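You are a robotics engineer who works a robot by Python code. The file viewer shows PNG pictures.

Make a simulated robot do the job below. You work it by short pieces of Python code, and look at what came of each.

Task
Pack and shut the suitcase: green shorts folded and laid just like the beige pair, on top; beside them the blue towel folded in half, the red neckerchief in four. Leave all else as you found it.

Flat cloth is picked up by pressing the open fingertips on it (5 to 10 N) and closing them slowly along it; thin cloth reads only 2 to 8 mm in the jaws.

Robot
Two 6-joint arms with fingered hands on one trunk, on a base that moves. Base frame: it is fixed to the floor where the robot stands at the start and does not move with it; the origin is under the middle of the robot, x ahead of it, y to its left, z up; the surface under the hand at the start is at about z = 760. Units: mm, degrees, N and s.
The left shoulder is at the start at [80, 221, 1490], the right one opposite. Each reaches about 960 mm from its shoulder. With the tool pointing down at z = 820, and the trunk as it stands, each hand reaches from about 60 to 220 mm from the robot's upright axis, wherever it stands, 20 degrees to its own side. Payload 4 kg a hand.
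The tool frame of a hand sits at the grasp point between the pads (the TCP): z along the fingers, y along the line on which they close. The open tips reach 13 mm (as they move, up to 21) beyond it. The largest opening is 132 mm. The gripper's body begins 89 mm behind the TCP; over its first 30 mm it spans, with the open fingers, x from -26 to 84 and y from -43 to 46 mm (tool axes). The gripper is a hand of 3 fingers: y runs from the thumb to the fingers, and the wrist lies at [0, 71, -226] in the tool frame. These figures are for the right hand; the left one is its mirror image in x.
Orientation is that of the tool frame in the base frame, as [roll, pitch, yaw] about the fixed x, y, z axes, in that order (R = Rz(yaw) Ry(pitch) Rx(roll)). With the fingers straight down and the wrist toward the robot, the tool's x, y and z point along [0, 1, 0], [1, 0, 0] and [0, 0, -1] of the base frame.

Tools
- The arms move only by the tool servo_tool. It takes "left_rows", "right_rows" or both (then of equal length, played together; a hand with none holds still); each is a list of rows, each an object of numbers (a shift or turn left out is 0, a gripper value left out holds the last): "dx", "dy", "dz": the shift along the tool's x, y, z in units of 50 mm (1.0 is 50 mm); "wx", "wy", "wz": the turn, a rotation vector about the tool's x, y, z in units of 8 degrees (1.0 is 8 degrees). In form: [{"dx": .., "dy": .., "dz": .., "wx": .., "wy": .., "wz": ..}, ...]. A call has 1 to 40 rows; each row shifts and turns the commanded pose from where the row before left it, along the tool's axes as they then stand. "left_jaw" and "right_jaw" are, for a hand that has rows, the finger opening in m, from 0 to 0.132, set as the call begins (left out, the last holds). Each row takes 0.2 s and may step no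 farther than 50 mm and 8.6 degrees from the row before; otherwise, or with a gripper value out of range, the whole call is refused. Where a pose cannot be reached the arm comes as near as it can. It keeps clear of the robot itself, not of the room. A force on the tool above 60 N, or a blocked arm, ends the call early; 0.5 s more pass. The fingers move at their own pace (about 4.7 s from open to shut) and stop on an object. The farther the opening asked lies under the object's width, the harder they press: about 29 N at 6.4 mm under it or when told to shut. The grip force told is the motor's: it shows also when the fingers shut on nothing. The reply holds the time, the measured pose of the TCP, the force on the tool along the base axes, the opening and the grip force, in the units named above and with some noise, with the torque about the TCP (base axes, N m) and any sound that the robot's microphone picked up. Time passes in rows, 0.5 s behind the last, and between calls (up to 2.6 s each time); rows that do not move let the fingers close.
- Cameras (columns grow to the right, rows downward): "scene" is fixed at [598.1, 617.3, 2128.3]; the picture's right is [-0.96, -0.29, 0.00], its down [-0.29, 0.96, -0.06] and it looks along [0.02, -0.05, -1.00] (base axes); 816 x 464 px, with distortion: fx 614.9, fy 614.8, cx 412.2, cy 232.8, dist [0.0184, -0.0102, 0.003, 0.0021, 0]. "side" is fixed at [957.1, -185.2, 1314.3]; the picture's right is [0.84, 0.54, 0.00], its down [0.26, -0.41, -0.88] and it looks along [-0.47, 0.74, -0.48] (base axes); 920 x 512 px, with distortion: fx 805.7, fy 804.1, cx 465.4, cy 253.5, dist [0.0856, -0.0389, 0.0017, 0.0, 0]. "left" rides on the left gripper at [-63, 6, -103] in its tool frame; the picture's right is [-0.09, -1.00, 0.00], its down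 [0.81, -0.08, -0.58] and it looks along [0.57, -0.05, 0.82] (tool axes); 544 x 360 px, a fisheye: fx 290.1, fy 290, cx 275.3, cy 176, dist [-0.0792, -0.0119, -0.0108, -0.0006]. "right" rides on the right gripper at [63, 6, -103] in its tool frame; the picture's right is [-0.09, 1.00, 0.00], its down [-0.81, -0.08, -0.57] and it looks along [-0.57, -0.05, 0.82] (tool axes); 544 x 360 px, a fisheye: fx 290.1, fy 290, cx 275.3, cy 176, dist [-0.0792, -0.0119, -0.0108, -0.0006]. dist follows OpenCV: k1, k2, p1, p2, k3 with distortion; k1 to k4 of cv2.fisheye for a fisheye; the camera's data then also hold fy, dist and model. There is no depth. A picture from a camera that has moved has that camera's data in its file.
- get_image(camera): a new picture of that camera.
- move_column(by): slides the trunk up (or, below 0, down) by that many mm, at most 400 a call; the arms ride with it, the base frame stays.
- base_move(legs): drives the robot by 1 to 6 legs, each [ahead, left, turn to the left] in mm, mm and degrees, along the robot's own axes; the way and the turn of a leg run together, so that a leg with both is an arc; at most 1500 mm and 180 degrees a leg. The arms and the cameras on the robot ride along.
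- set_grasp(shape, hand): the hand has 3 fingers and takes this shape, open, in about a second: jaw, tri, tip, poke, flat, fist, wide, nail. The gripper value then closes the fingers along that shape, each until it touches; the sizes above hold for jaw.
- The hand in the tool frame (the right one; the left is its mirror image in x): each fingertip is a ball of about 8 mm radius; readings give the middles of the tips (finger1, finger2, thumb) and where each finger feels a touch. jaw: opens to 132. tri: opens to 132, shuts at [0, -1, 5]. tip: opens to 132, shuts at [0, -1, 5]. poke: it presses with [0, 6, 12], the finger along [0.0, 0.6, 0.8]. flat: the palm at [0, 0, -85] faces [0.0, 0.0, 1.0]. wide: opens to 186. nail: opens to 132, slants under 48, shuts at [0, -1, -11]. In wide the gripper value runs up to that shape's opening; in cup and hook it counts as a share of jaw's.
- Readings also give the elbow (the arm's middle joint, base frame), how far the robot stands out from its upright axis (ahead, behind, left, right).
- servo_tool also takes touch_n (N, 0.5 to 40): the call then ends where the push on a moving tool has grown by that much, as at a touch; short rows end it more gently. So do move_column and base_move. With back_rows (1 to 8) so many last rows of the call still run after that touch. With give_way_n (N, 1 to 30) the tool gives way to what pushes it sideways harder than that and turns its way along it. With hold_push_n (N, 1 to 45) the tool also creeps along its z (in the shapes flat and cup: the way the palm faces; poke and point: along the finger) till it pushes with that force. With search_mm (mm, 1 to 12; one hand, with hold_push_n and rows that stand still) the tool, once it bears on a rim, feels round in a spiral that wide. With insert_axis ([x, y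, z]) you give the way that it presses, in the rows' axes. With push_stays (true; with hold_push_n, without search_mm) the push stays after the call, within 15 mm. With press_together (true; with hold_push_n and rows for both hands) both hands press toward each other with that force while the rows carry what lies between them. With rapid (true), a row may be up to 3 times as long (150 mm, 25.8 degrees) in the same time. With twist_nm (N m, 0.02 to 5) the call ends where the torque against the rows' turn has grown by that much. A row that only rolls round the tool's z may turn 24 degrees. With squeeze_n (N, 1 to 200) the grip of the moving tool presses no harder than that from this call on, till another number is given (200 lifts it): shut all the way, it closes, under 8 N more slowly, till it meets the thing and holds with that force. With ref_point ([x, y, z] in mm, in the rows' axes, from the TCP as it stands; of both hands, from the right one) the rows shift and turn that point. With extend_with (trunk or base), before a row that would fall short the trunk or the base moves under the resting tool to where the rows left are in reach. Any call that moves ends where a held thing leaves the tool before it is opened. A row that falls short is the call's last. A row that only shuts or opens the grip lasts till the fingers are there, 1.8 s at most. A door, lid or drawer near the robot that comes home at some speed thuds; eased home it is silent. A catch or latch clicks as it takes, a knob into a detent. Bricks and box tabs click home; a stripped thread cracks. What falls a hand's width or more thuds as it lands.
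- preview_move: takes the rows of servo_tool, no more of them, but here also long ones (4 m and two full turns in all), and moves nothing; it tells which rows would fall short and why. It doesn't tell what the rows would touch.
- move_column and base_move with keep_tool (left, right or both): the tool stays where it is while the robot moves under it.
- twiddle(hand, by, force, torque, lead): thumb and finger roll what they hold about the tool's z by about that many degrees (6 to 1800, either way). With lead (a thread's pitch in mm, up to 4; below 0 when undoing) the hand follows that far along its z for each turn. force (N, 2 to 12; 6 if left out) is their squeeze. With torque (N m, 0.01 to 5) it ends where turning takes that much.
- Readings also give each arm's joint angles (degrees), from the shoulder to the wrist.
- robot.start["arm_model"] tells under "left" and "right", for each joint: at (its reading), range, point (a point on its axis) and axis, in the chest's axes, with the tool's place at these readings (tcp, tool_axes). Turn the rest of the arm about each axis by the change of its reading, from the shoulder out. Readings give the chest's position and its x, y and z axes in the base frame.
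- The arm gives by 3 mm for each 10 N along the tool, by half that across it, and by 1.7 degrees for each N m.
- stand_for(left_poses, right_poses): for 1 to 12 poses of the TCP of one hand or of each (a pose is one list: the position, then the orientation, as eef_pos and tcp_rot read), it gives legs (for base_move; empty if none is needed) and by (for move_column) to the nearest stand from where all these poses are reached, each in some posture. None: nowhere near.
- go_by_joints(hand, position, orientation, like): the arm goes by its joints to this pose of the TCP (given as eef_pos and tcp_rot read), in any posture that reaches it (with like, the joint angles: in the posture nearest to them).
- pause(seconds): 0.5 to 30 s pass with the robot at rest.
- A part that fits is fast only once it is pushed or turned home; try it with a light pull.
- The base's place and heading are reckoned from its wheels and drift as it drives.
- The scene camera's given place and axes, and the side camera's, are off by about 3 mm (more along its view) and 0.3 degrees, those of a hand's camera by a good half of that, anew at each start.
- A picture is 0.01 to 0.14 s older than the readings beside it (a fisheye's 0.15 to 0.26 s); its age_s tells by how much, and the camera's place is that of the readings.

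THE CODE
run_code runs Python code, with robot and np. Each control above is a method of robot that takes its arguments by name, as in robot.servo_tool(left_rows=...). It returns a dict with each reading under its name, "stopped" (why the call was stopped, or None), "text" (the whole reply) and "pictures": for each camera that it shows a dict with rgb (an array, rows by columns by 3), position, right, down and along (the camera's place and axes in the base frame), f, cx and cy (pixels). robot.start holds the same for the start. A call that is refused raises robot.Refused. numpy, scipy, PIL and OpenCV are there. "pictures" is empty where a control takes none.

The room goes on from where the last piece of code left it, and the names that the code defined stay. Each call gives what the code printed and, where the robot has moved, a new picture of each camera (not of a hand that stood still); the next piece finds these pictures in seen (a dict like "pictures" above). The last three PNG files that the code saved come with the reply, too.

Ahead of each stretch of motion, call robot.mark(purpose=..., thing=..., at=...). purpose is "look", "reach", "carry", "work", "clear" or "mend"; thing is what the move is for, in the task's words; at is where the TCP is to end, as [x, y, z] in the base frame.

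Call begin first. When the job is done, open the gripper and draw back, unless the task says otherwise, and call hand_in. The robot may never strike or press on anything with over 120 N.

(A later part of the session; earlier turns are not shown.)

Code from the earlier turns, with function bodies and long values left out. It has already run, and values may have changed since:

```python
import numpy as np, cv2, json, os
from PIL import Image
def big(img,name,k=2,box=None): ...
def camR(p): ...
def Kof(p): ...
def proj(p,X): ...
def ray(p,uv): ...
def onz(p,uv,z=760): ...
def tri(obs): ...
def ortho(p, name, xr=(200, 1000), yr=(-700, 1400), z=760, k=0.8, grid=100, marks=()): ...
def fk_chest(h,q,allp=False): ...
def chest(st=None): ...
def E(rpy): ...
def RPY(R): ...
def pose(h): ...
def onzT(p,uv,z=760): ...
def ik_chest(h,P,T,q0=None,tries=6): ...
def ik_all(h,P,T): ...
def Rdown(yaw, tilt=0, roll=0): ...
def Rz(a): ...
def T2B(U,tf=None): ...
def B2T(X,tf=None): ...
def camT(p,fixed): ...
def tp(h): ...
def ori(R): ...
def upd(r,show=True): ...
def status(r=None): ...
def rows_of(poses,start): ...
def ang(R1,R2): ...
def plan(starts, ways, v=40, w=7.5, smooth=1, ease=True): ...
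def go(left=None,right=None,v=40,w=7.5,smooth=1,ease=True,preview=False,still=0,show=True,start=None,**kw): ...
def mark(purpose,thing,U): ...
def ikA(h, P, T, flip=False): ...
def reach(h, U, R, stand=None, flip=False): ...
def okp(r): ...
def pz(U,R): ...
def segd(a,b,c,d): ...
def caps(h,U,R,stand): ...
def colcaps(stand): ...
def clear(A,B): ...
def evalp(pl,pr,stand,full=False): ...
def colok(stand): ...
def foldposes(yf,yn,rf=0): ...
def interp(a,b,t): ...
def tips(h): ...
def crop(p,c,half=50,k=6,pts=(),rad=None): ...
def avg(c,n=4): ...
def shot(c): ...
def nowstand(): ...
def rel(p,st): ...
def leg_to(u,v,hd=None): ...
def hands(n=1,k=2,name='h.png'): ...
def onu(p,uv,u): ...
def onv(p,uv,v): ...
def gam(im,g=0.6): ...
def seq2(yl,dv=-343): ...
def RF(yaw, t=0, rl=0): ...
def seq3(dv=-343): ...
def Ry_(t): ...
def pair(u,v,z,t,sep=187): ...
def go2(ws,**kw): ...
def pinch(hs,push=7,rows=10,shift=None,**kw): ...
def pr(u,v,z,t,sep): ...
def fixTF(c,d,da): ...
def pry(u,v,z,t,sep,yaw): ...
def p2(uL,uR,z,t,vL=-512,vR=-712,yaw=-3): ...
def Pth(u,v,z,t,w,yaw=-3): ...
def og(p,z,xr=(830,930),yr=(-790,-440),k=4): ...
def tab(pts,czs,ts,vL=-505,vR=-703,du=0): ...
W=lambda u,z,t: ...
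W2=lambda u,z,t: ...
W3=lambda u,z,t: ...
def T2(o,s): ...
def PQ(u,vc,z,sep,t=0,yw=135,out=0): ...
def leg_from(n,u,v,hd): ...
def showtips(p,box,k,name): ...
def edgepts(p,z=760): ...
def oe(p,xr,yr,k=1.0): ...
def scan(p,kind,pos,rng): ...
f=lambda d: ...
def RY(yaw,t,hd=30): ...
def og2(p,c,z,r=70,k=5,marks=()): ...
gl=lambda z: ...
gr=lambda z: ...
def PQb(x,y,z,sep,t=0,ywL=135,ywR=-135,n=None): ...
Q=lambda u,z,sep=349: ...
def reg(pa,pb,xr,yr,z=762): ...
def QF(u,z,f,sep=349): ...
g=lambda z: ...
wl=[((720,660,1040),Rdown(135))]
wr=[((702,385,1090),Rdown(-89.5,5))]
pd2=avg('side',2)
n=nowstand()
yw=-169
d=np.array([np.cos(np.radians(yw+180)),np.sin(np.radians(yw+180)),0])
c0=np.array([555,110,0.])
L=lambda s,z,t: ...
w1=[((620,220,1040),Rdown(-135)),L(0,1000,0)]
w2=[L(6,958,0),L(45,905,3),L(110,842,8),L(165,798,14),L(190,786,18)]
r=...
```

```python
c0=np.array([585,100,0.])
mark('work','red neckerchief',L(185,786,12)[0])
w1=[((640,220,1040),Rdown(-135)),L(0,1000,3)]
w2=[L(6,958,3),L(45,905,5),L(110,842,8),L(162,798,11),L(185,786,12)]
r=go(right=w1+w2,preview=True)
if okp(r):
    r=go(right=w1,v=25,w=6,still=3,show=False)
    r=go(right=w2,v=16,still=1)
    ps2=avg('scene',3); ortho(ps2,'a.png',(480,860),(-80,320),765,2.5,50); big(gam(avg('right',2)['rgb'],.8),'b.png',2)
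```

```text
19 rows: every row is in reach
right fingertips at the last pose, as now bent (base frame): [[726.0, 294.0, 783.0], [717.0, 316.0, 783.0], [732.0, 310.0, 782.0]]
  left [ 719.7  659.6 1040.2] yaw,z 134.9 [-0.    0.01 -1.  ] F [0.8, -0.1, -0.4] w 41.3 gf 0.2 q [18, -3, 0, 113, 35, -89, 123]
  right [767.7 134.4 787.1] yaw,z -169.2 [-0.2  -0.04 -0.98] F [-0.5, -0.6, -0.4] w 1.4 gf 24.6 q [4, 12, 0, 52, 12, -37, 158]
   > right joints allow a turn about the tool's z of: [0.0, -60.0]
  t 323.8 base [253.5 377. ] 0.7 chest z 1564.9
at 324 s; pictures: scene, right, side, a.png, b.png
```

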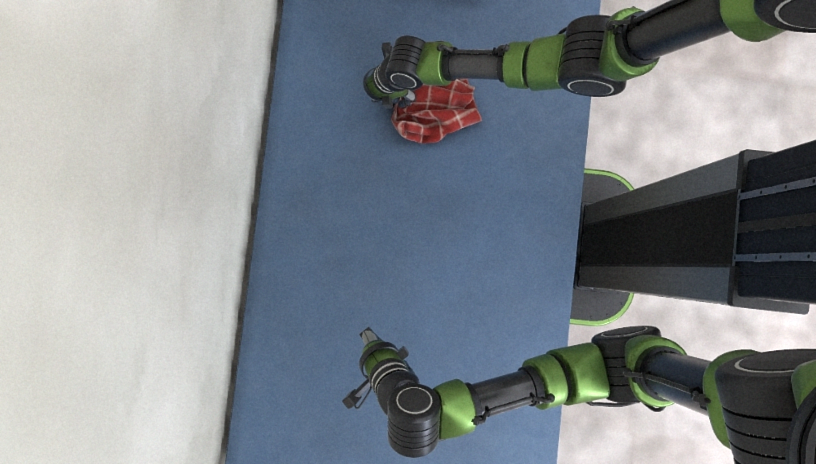

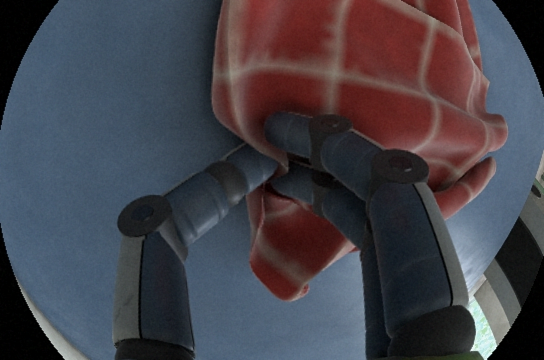

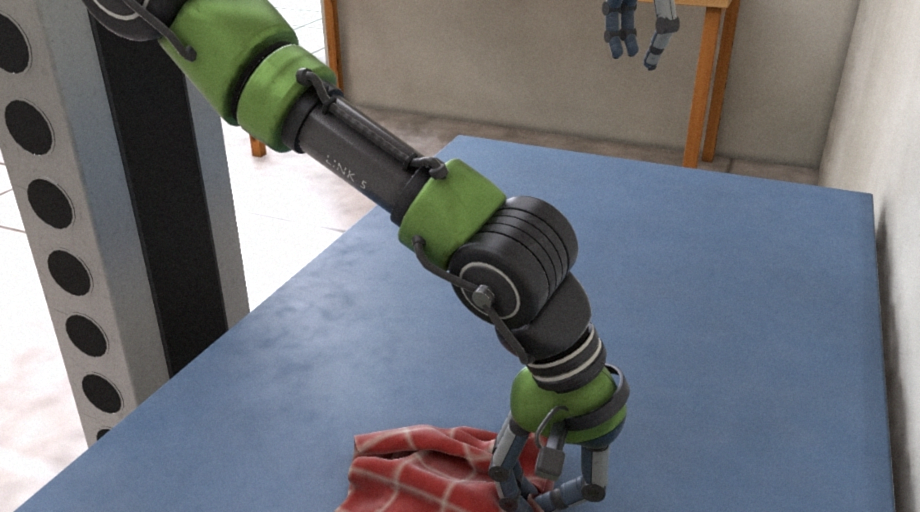

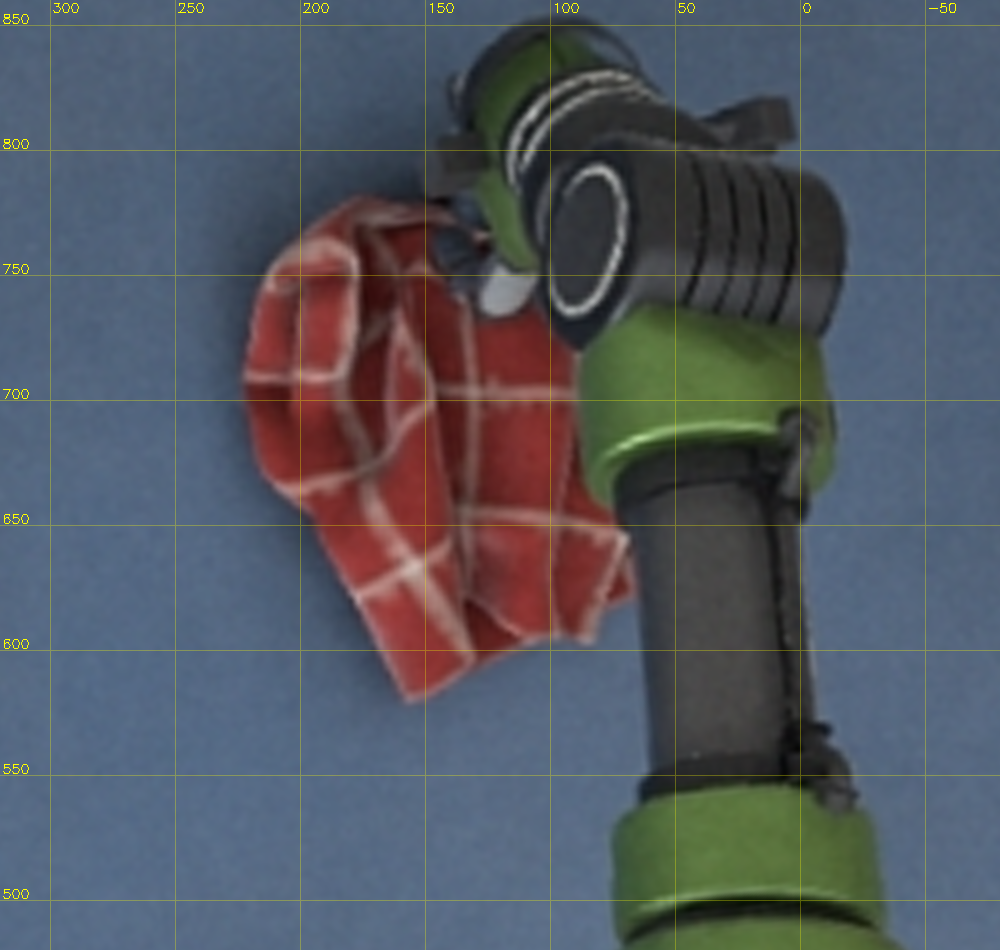

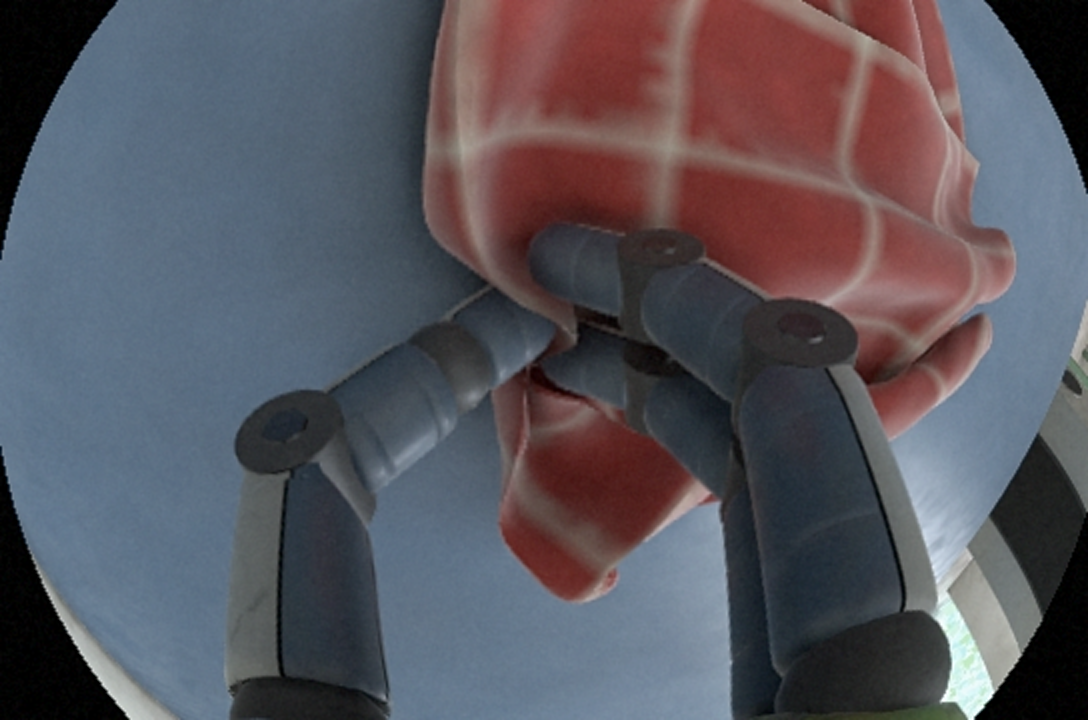

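```python
mark('clear','red neckerchief',(800,60,900))
r=go(right=[L(192,787,12)],v=2,ease=False,right_jaw=0.04,still=3,show=False)
r=go(right=[L(205,830,10),((800,70,910),Rdown(-140))],v=22,right_jaw=0.05)
ps2=avg('scene',4); ortho(ps2,'a.png',(520,860),(-40,280),770,3,50); C_r=avg('right',3); big(gam(C_r['rgb'],.8),'b.png',2.5); pd2=avg('side',3); big(gam(pd2['rgb'],.8),'c.png',4,(300,380,620,512))
```

```text
left [ 719.7  659.4 1040.3] yaw,z 134.9 [-0.    0.01 -1.  ] F [1.0, -0.1, -0.3] w 41.3 gf 0.0 q [18, -3, 0, 113, 35, -89, 123]
  right [800.1  69.6 909.8] yaw,z -139.9 [ 0.  0. -1.] F [0.2, 0.7, -0.1] w 50.0 gf 0.2 q [19, 8, 0, 78, 37, -67, 112]
   > right joints allow a turn about the tool's z of: [40.0, -300.0]
  t 327.4 base [253.5 377. ] 0.7 chest z 1564.9
at 327 s; pictures: scene, right, side, a.png, b.png, c.png
```

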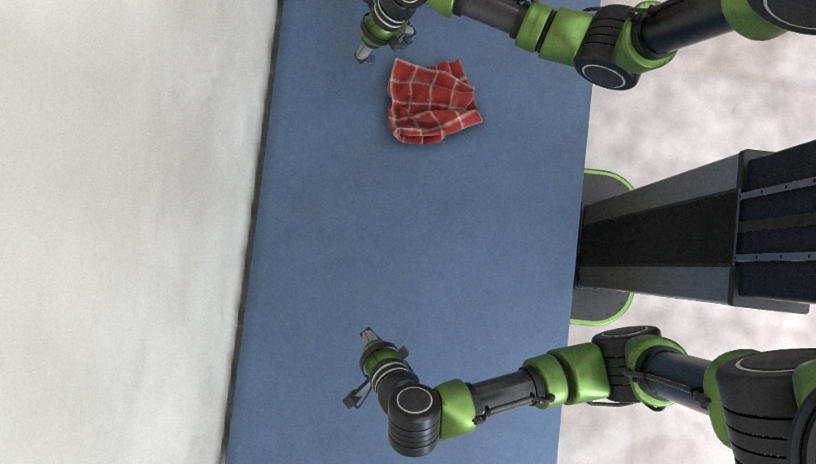

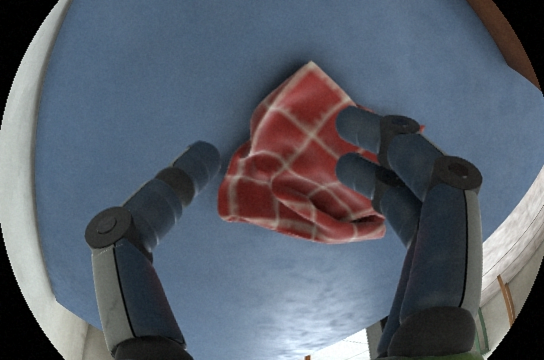

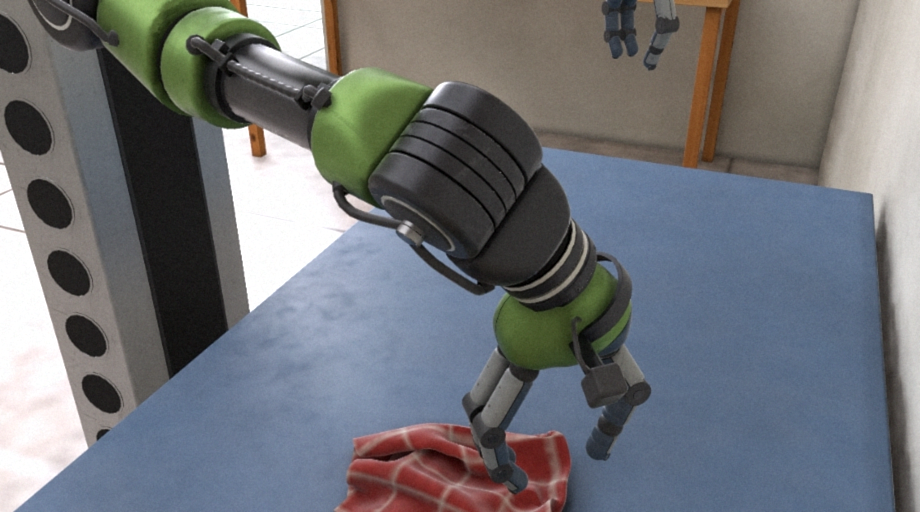

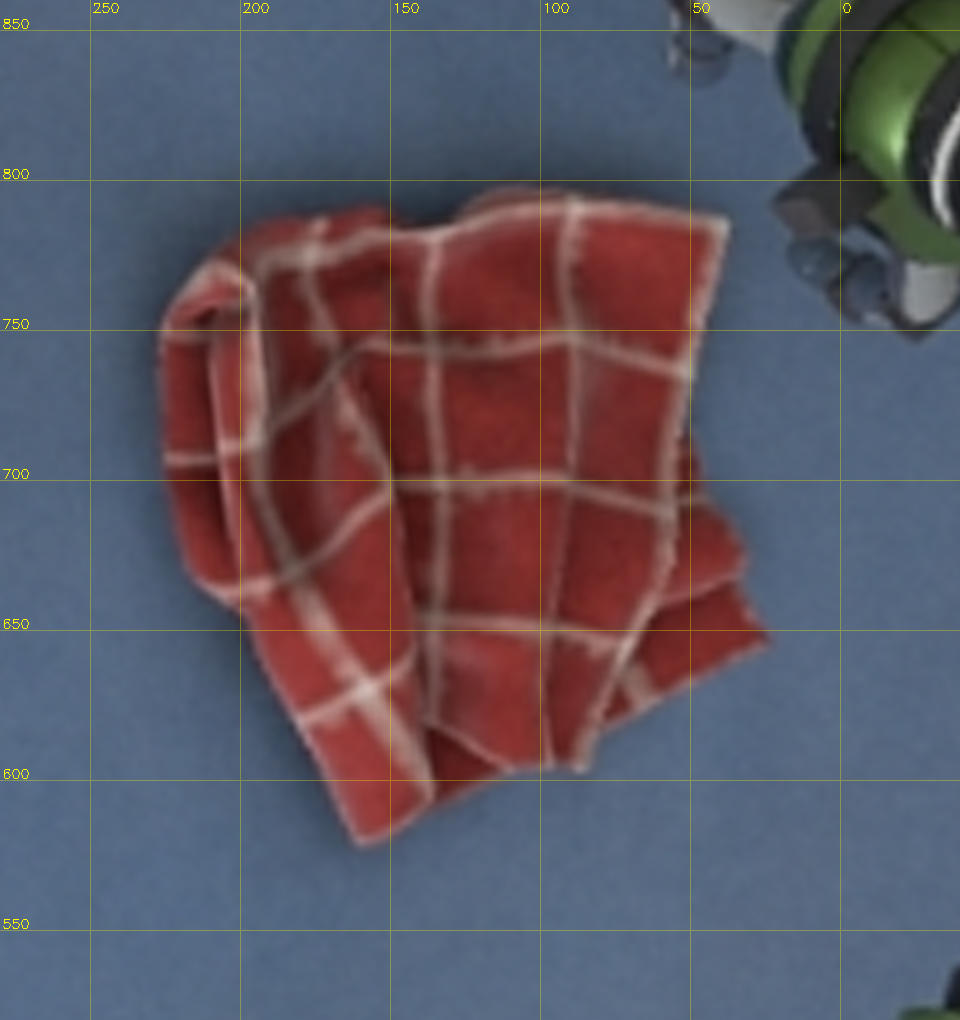

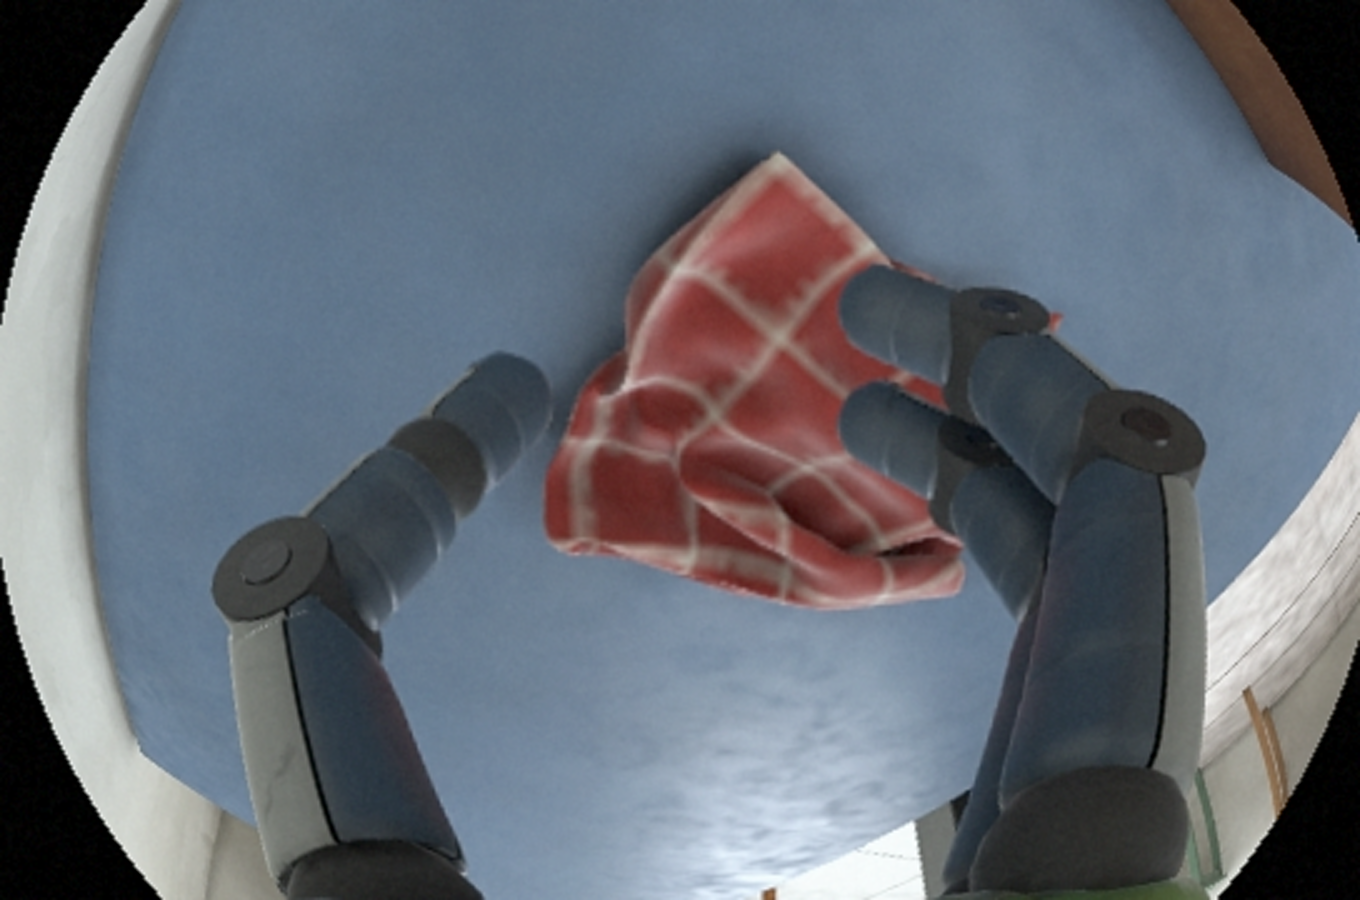

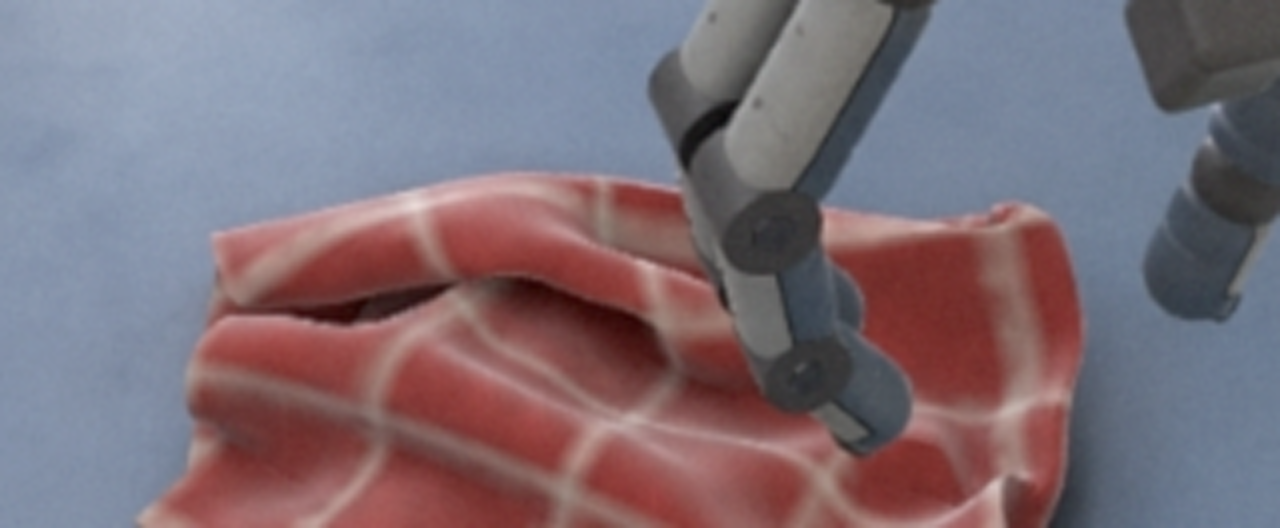

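```python
def TS(o,s,z=770): return tri([(ps2,[proj(ps2,np.array([o[0],o[1],z]))]),(C_r,[(s[0]/2.5-.3,s[1]/2.5-.3)])])
for nm,o,s in (('edge corner',(787,38),(778,153)),('crease1',(791,89),(680,268)),('x1',(747,89),(780,340)),('crease2',(781,135),(628,388)),('x2',(743,135),(712,408)),('crease3',(774,176),(585,445)),('centre',(765,197),(580,545)),('l1',(712,193),(693,560)),('x3',(698,133),(812,467)),('near l',(578,160),(960,590))):
    print(nm,TS(o,s))
for st in ((290,60,0),(290,100,0)):
  for cz in (1500,1530,1565):
    print(st,cz,[evalp(((760,205,zl),Rdown(85)),((775,78,zr),Rdown(-160)),st+(cz,),True) for zl,zr in ((785,778),(900,900),(1100,1100))])
for st in ((290,-480,0),(290,-480,-10),(310,-480,-8),(260,-480,-10)):
  for cz in (1500,1530,1565):
    print(st,cz,[evalp(((u,-522,z),Rdown(85)),((u+8,-662,z),Rdown(-150)),st+(cz,),True) for u,z in ((750,1100),(625,970),(700,880),(778,792))])
```

```text
edge corner (array([786.2,  42.4, 782.2]), [0.3, 0.3])
crease1 (array([789.5,  93.7, 785.5]), [0.5, 0.5])
x1 (array([746.2,  94.7, 788.4]), [0.2, 0.2])
crease2 (array([779.5, 140.5, 790.3]), [0.3, 0.3])
x2 (array([743.4, 137.1, 775.8]), [0.8, 0.8])
crease3 (array([774.9, 178.7, 778.6]), [1.5, 1.5])
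centre (array([762.1, 204.5, 805.5]), [1.3, 1.3])
l1 (array([711.5, 197.4, 790. ]), [0.4, 0.4])
x3 (array([697.1, 135.2, 780.3]), [1.1, 1.1])
near l (array([575.5, 157.1, 771.6]), [4.1, 4.1])
(290, 60, 0) 1500 [(12.4, 12), (6.5, 12), (-6.3, 12)]
(290, 60, 0) 1530 [(15.4, 12), (7.5, 12), (-2.9, 12)]
(290, 60, 0) 1565 [(21.9, 12), (9.0, 12), (1.1, 12)]
(290, 100, 0) 1500 [(3.9, 12), (0.5, 12), (-2.9, 12)]
(290, 100, 0) 1530 [(5.6, 12), (1.1, 12), (-2.1, 12)]
(290, 100, 0) 1565 [(9.2, 12), (1.9, 12), (-1.7, 12)]
(290, -480, 0) 1500 [(9.0, 24), (16.2, 24), (26.8, 24), (34.5, 24)]
(290, -480, 0) 1530 [(12.7, 24), (20.9, 24), (29.1, 24), (24.0, 24)]
(290, -480, 0) 1565 [(17.1, 24), (26.1, 24), (32.1, 24), (3.5, 24)]
(290, -480, -10) 1500 [(7.3, 24), (19.2, 24), (24.8, 24), (33.5, 24)]
(290, -480, -10) 1530 [(11.2, 24), (20.9, 24), (26.9, 24), (36.3, 24)]
(290, -480, -10) 1565 [(15.8, 24), (23.1, 24), (29.8, 24), (23.4, 24)]
(310, -480, -8) 1500 [(7.6, 24), (17.5, 24), (25.0, 24), (33.1, 24)]
(310, -480, -8) 1530 [(11.6, 24), (21.3, 24), (27.1, 24), (36.9, 24)]
(310, -480, -8) 1565 [(16.1, 24), (23.5, 24), (30.0, 24), (26.6, 24)]
(260, -480, -10) 1500 [(7.6, 24), (19.1, 24), (25.0, 24), (34.7, 24)]
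(260, -480, -10) 1530 [(11.3, 24), (20.9, 24), (27.2, 24), (28.4, 24)]
(260, -480, -10) 1565 [(15.7, 24), (23.0, 24), (30.1, 24), (12.0, 24)]
at 327 s; pictures: none, as the robot has not moved
```

```python
mark('reach','red neckerchief',(752,209,792))
upd(robot.base_move(legs=[leg_to(288,55,0)],keep_tool='right'))
GL=lambda z:((752,210,z),Rdown(78)); GR=lambda z:((786,82,z),Rdown(-163,6))
wl=[((745,260,930),Rdown(100)),GL(850)]; wr=[((793,76,875),Rdown(-152,3)),GR(840)]
r=go(left=wl+[GL(791)],right=wr+[GR(780)],preview=True)
```

```text
left [ 755.8  335.4 1040.1] yaw,z 134.2 [-0.    0.01 -1.  ] F [0.6, -0.2, 0.0] w 41.3 gf 0.0 q [18, -3, 0, 113, 35, -89, 123]
  right [799.9  72.9 909.6] yaw,z -139.8 [ 0.  0. -1.] F [0.2, 0.3, -0.2] w 50.0 gf 0.1 q [-27, 7, 0, 79, 12, -47, 161]
  t 334.3 base [285.6  59.4] -0.3 chest z 1564.9
10 rows: right hand would fall short: row 4, 5, 6, 7, 8 (row 4: joint 6 at its end (1 is at the shoulder); short by 6.0 mm and 2.0 degrees; another posture of the arm reaches the last pose; with extend_with the robot looks for a place from which the rows are in reach)
left fingertips at the last pose, as now bent (base frame): [[707.0, 404.0, 786.0], [683.0, 404.0, 786.0], [695.0, 347.0, 787.0]]
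right fingertips at the last pose, as now bent (base frame): [[732.0, 231.0, 778.0], [720.0, 252.0, 778.0], [784.0, 274.0, 773.0]]
at 334 s; pictures: scene, right, left, side
```

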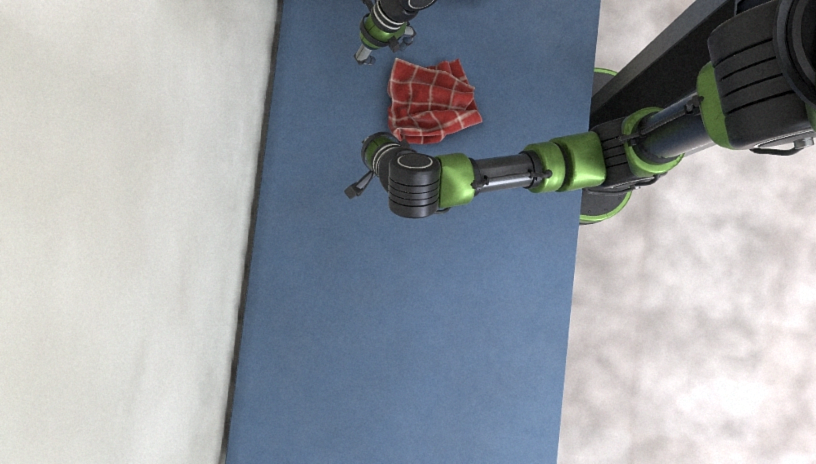

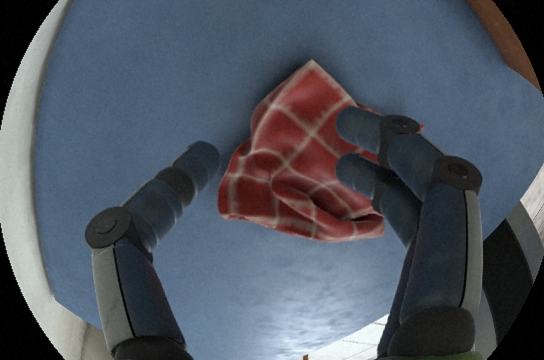

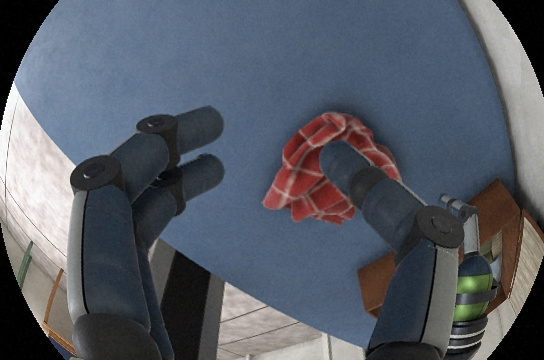

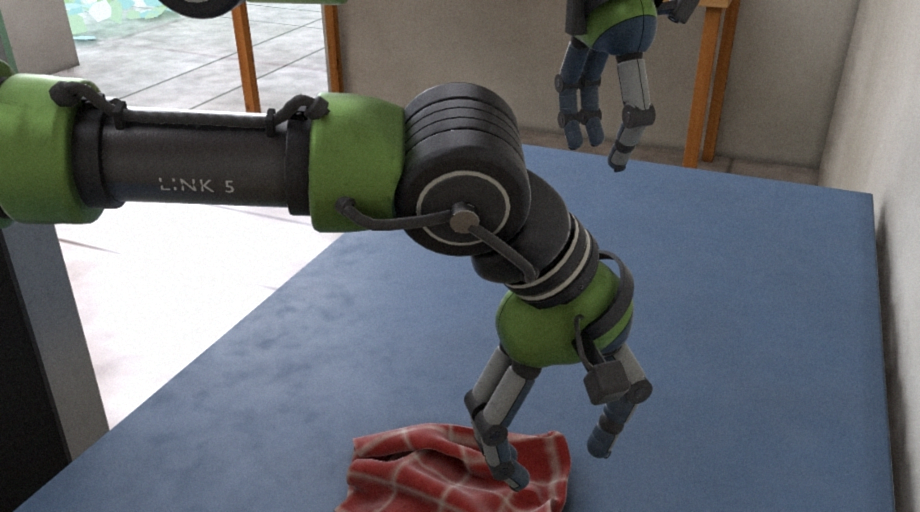

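```python
n=nowstand(); print(n)
for vb in (59,120,180,230):
  s=(n[0],vb,n[2],n[3])
  print(vb,[(yw,[reach('right',(775,82,z),Rdown(yw,t),s)[1][6] for z,t in((780,6),(900,0),(1100,0))]) for yw in (-140,-150,-160,-170)], [reach('left',(752,210,z),Rdown(78),s)[0] for z in (791,900,1100)])
C_l,C_r=avg('left',3),avg('right',3)
print(TS((787,38),(778,153)),tri([(ps2,[proj(ps2,np.array([787,38,770.]))]),(C_r,[(311.5,59.5)])]))
big(gam(C_l['rgb'],.8),'a.png',5,(240,90,420,240))
```

```text
(np.float64(285.6292749802144), np.float64(59.37168183943206), -0.3000000000000007, 1564.9)
59 [(-140, [158, 164, 170]), (-150, [-179, -179, -179]), (-160, [-156, -163, -169]), (-170, [-136, -147, -159])] [27.8, 21.3, -3.6]
120 [(-140, [147, 154, 163]), (-150, [167, 170, 174]), (-160, [-172, -173, -176]), (-170, [-151, -157, -165])] [26.5, 26.8, 1.8]
180 [(-140, [136, 144, 156]), (-150, [153, 158, 166]), (-160, [173, 174, 176]), (-170, [-166, -169, -173])] [22.3, 32.4, 7.1]
230 [(-140, [127, 135, 150]), (-150, [142, 148, 159]), (-160, [160, 164, 170]), (-170, [-180, -180, -180])] [15.7, 37.0, 11.4]
(array([786.2,  44.4, 787.2]), [0.6, 0.6]) (array([786.2,  43.5, 784.9]), [0.4, 0.4])
at 334 s; pictures: a.png
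```

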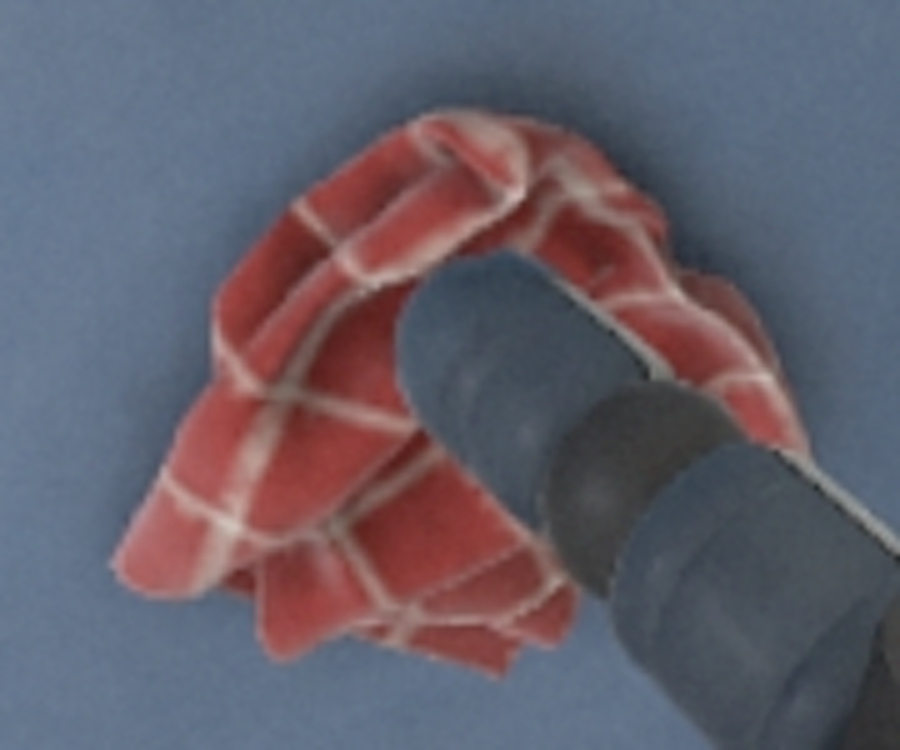

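```python
for rl in (0,10,20,30):
    print(rl,[(yw,[reach('right',(775,82,z),RF(yw,t,rl),n)[1][4:] for z,t in((780,-5),)]) for yw in (-145,-150,-155,-160,-170)])
print([ (rl,t,reach('right',(775,82,1100),RF(-150,t,rl),n)) for rl in (0,15,30) for t in (0,15)])
```

```text
0 [(-145, [[16, -23, 162]]), (-150, [[6, -22, 175]]), (-155, [[-3, -22, -171]]), (-160, [[-13, -23, -158]]), (-170, [[-28, -27, -136]])]
10 [(-145, [[46, -23, 135]]), (-150, [[37, -21, 147]]), (-155, [[27, -19, 162]]), (-160, [[15, -19, 177]]), (-170, [[-7, -20, -153]])]
20 [(-145, [[75, -27, 108]]), (-150, [[70, -24, 117]]), (-155, [[64, -21, 128]]), (-160, [[55, -19, 141]]), (-170, [[29, -16, 174]])]
Traceback (most recent call last):
  File "code128", line 2, in <module>
    print(rl,[(yw,[reach('right',(775,82,z),RF(yw,t,rl),n)[1][4:] for z,t in((780,-5),)]) for yw in (-145,-150,-155,-160,-170)])
                   ~~~~~~~~~~~~~~~~~~~~~~~~~~~~~~~~~~~~~~~~~~^^^^
TypeError: 'NoneType' object is not subscriptable
at 334 s; pictures: none, as the robot has not moved
```

```python
GL=lambda z:((750,208,z),Rdown(80)); GR=lambda z:((785,87,z),RF(-160,-7,17))
wl=[((745,260,930),Rdown(102)),GL(850)]; wr=[((793,78,875),RF(-149,-3,11)),GR(835)]
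r=go(left=wl+[GL(791)],right=wr+[GR(779)],preview=True)
if okp(r):
    r=go(left=wl+[GL(825)],right=wr+[GR(812)],left_jaw=0.052,right_jaw=0.055,v=30)
    C_l,C_r=avg('left',2),avg('right',2)
    def mk(p,h,dz,name):
        im=cv2.resize(gam(p['rgb'],.8),None,fx=2,fy=2,interpolation=cv2.INTER_CUBIC)
        for q in proj(p,tips(h)-[0,0,dz]): cv2.circle(im,(int(q[0]*2),int(q[1]*2)),28,(255,255,0),1)
        Image.fromarray(im).save(name)
    mk(C_l,'left',34,'a.png'); mk(C_r,'right',33,'b.png')
```

```text
10 rows: every row is in reach
left fingertips at the last pose, as now bent (base frame): [[705.0, 402.0, 786.0], [681.0, 402.0, 786.0], [695.0, 345.0, 787.0]]
right fingertips at the last pose, as now bent (base frame): [[731.0, 237.0, 771.0], [718.0, 256.0, 778.0], [781.0, 283.0, 775.0]]
  left [750.  207.7 824.6] yaw,z 79.8 [-0.  0. -1.] F [-1.3, 0.5, -0.6] w 52.1 gf 0.0 q [0, 7, 0, 65, 40, -82, 71]
  right [785.   87.  811.7] yaw,z -158.6 [-0.12  0.29 -0.95] F [1.0, -0.2, -0.2] w 54.6 gf 0.2 q [-23, 12, 0, 53, 30, -27, 166]
   > left joints allow a turn about the tool's z of: [260.0, -80.0]
   > right joints allow a turn about the tool's z of: [0.0, -60.0]
  t 336.8 base [285.7  59.5] -0.3 chest z 1564.9
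at 337 s; pictures: scene, right, left, side, a.png, b.png
```

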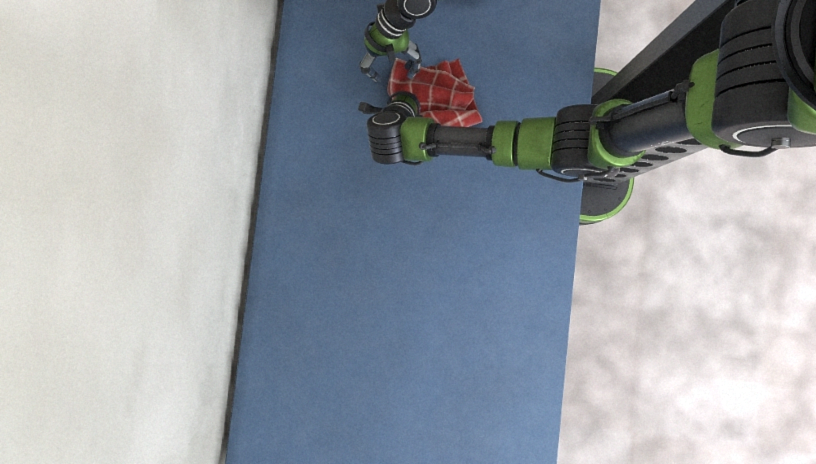

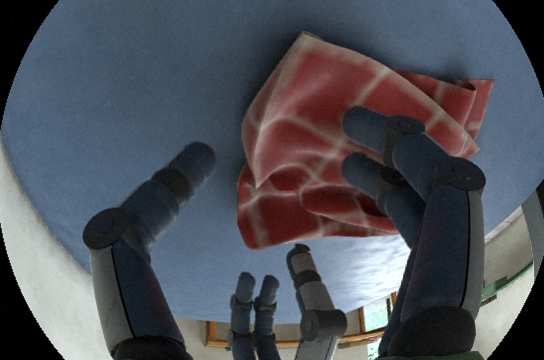

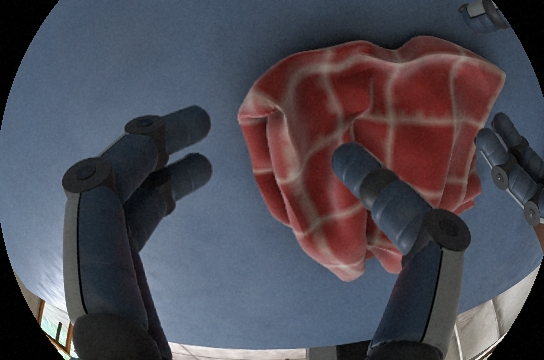

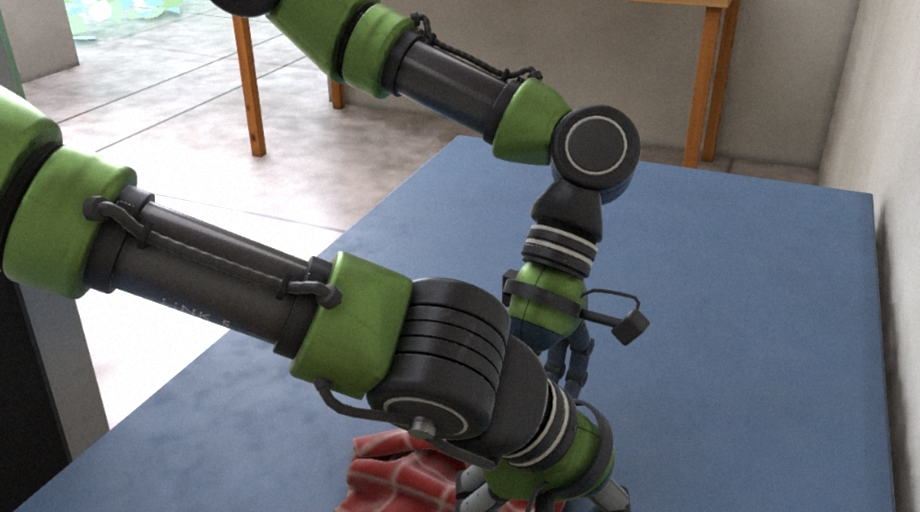

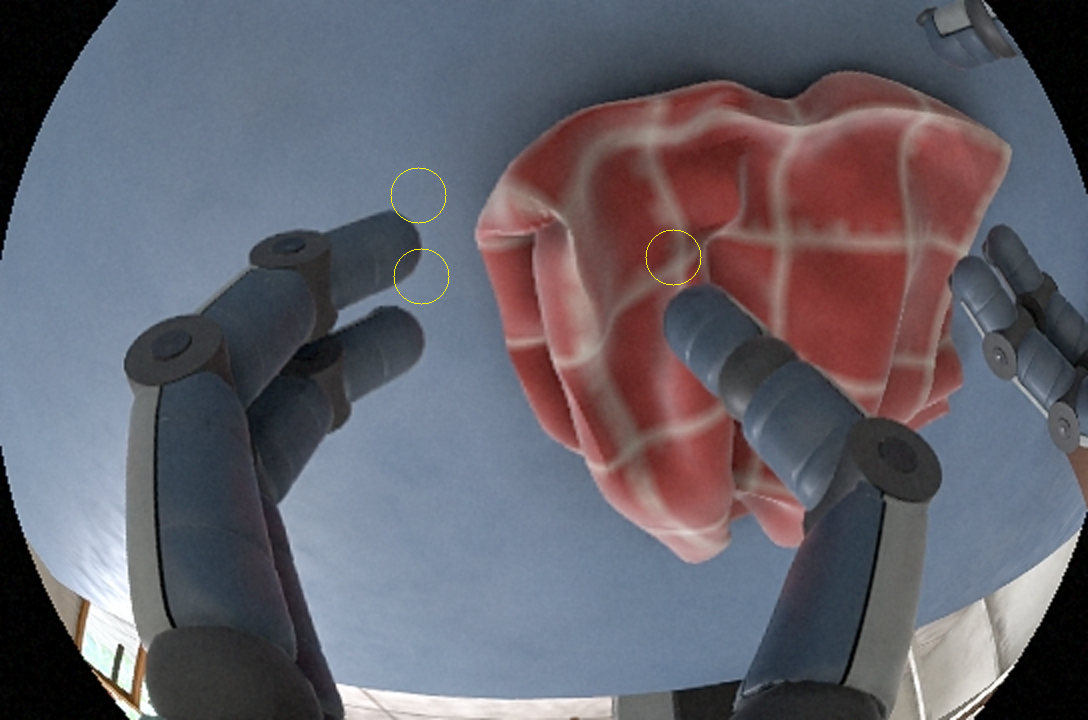

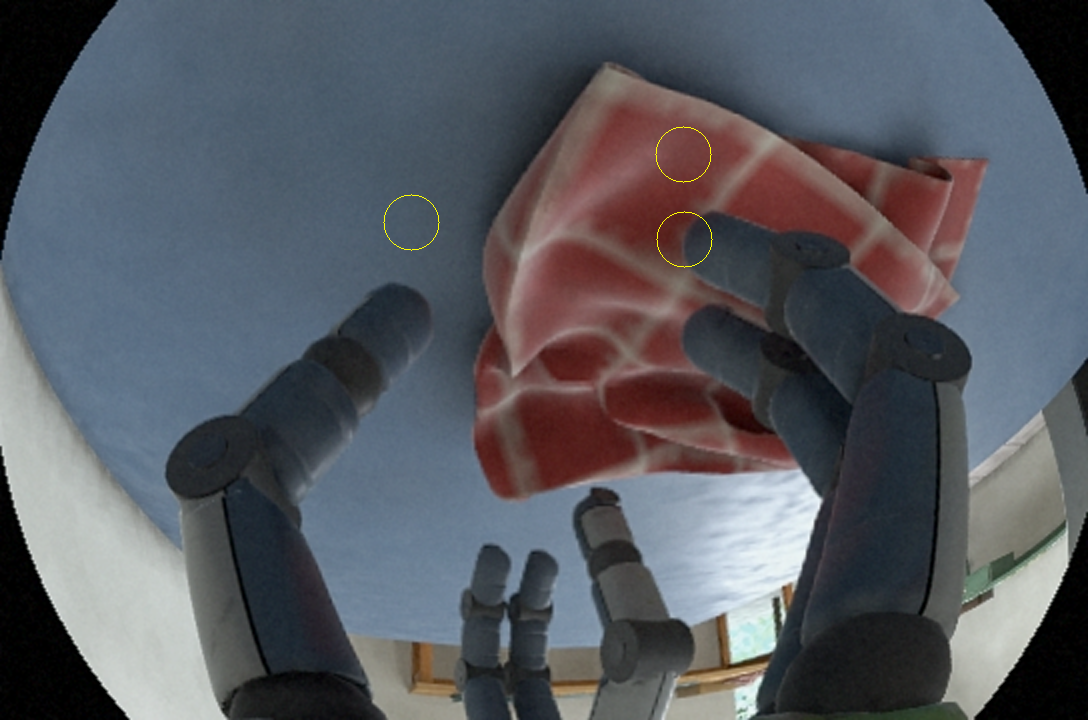

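```python
GL=lambda z:((749,211,z),Rdown(80)); GR=lambda z:((782,91,z),RF(-160,-7,17))
r=go(left=[GL(794)],right=[GR(788)],v=12,show=False)
r=go(left=[GL(790)],right=[GR(779)],v=3,touch_n=4)
print(tips('left').round(),tips('right').round())
hands(1,2,'a.png')
```

```text
left [748.9 210.8 790.5] yaw,z 80.4 [ 0.01  0.   -1.  ] F [-0.8, 0.1, -0.8] w 52.1 gf 0.0 q [0, 10, 0, 54, 41, -76, 66]
  right [782.9  91.7 779.7] yaw,z -159.1 [-0.12  0.29 -0.95] F [1.3, -0.4, 4.1] w 54.9 gf 0.1 q [-24, 18, 0, 38, 41, -19, 155]
   > left joints allow a turn about the tool's z of: [260.0, -80.0]
   > right joints allow a turn about the tool's z of: [0.0, 0.0]
  t 339.6 base [285.7  59.5] -0.3 chest z 1565.0
[[767. 243. 786.]
 [742. 246. 786.]
 [744. 176. 787.]] [[752.  69. 772.]
 [744.  92. 779.]
 [816. 105. 776.]]
at 340 s; pictures: scene, right, left, side, a.png
```

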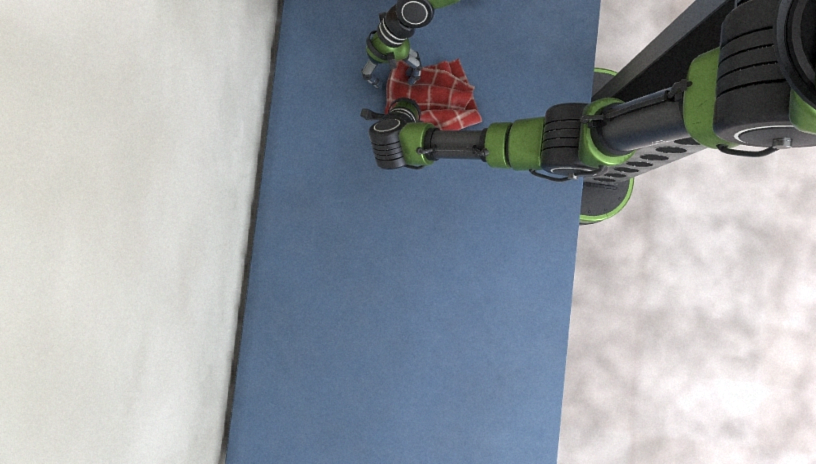

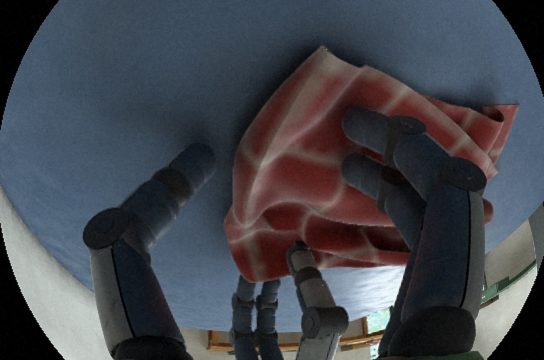

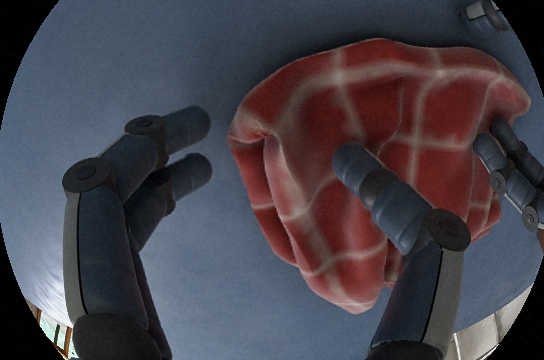

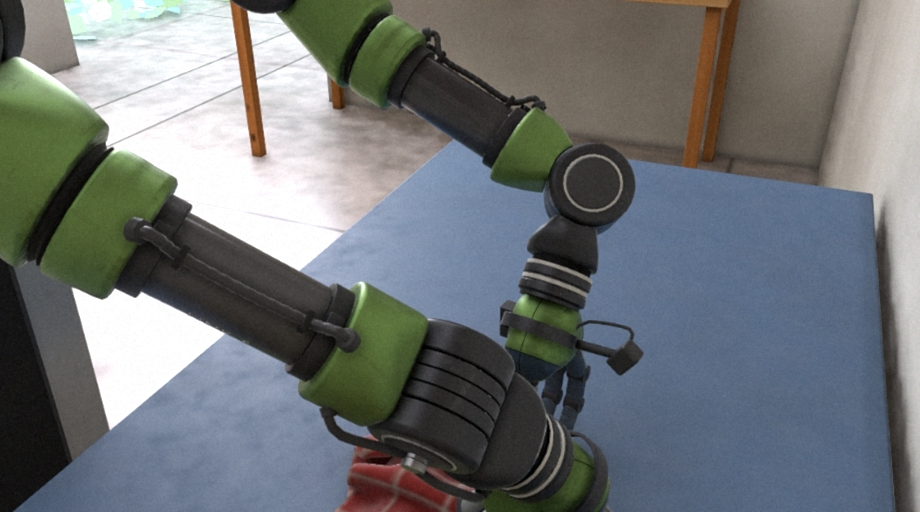

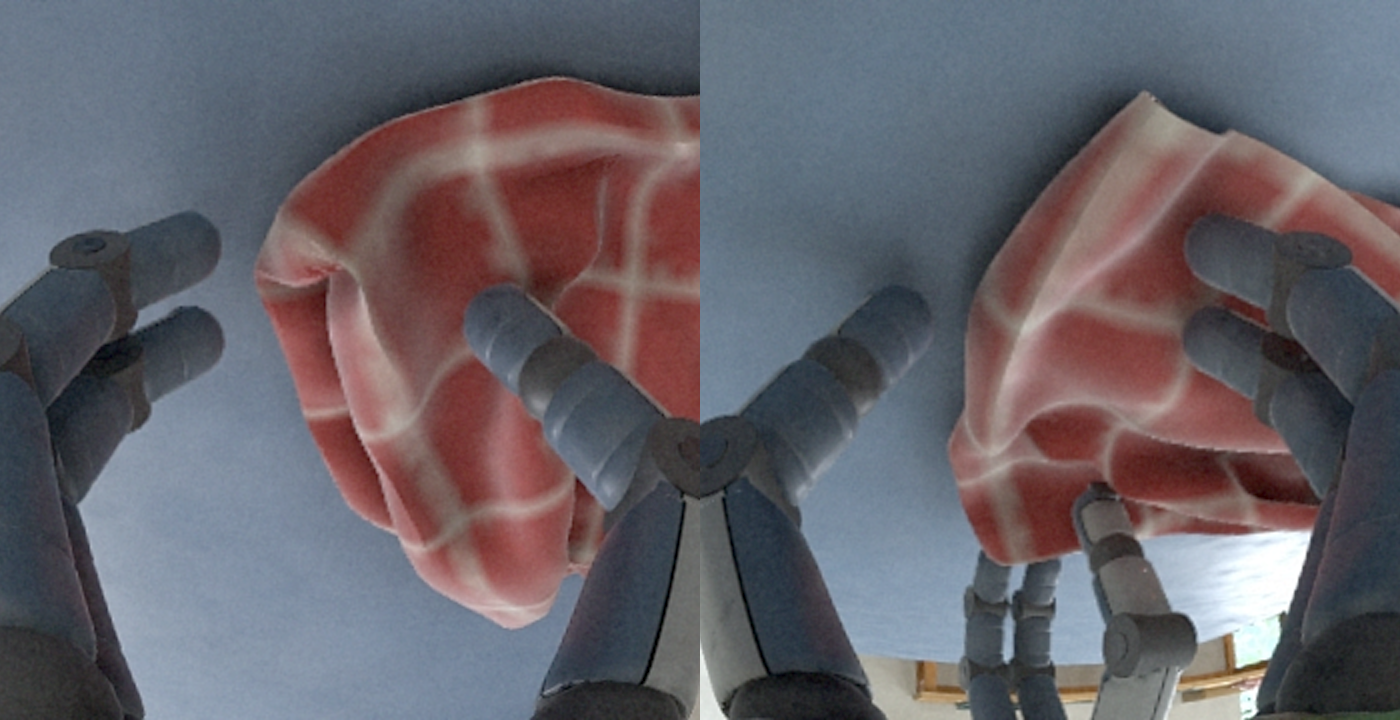

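```python
wl=[((749,212,790),Rdown(80)),((749,213,790),Rdown(80))]
wr=[((776,89,777.5),RF(-158,-10,18)),((760,83,778.5),RF(-157,-10,18))]
r=go(left=wl,right=wr,preview=True)
if okp(r):
    r=go(left=wl,right=wr,v=2.7,ease=False,still=3,left_jaw=0.0,right_jaw=0.0,squeeze_n=25)
    hands(2,2,'a.png')
```

```text
1 rows: every row is in reach
left fingertips at the last pose, as now bent (base frame): [[702.0, 413.0, 785.0], [678.0, 412.0, 785.0], [692.0, 344.0, 786.0]]
right fingertips at the last pose, as now bent (base frame): [[706.0, 224.0, 770.0], [692.0, 242.0, 779.0], [757.0, 276.0, 773.0]]
  left [749.3 212.1 790.1] yaw,z 79.9 [-0. -0. -1.] F [-1.2, -0.7, -1.1] w 0.0 gf 25.5 q [1, 10, 0, 54, 41, -76, 65]
  right [760.3  83.7 779.6] yaw,z -155.1 [-0.18  0.31 -0.93] F [0.2, -0.1, 4.3] w 0.0 gf 25.3 q [-22, 14, 0, 43, 46, -25, 148]
   > left joints allow a turn about the tool's z of: [260.0, -80.0]
   > right joints allow a turn about the tool's z of: [0.0, -40.0]
  t 343.0 base [285.6  59.4] -0.3 chest z 1564.9
at 343 s; pictures: scene, right, left, side, a.png
```

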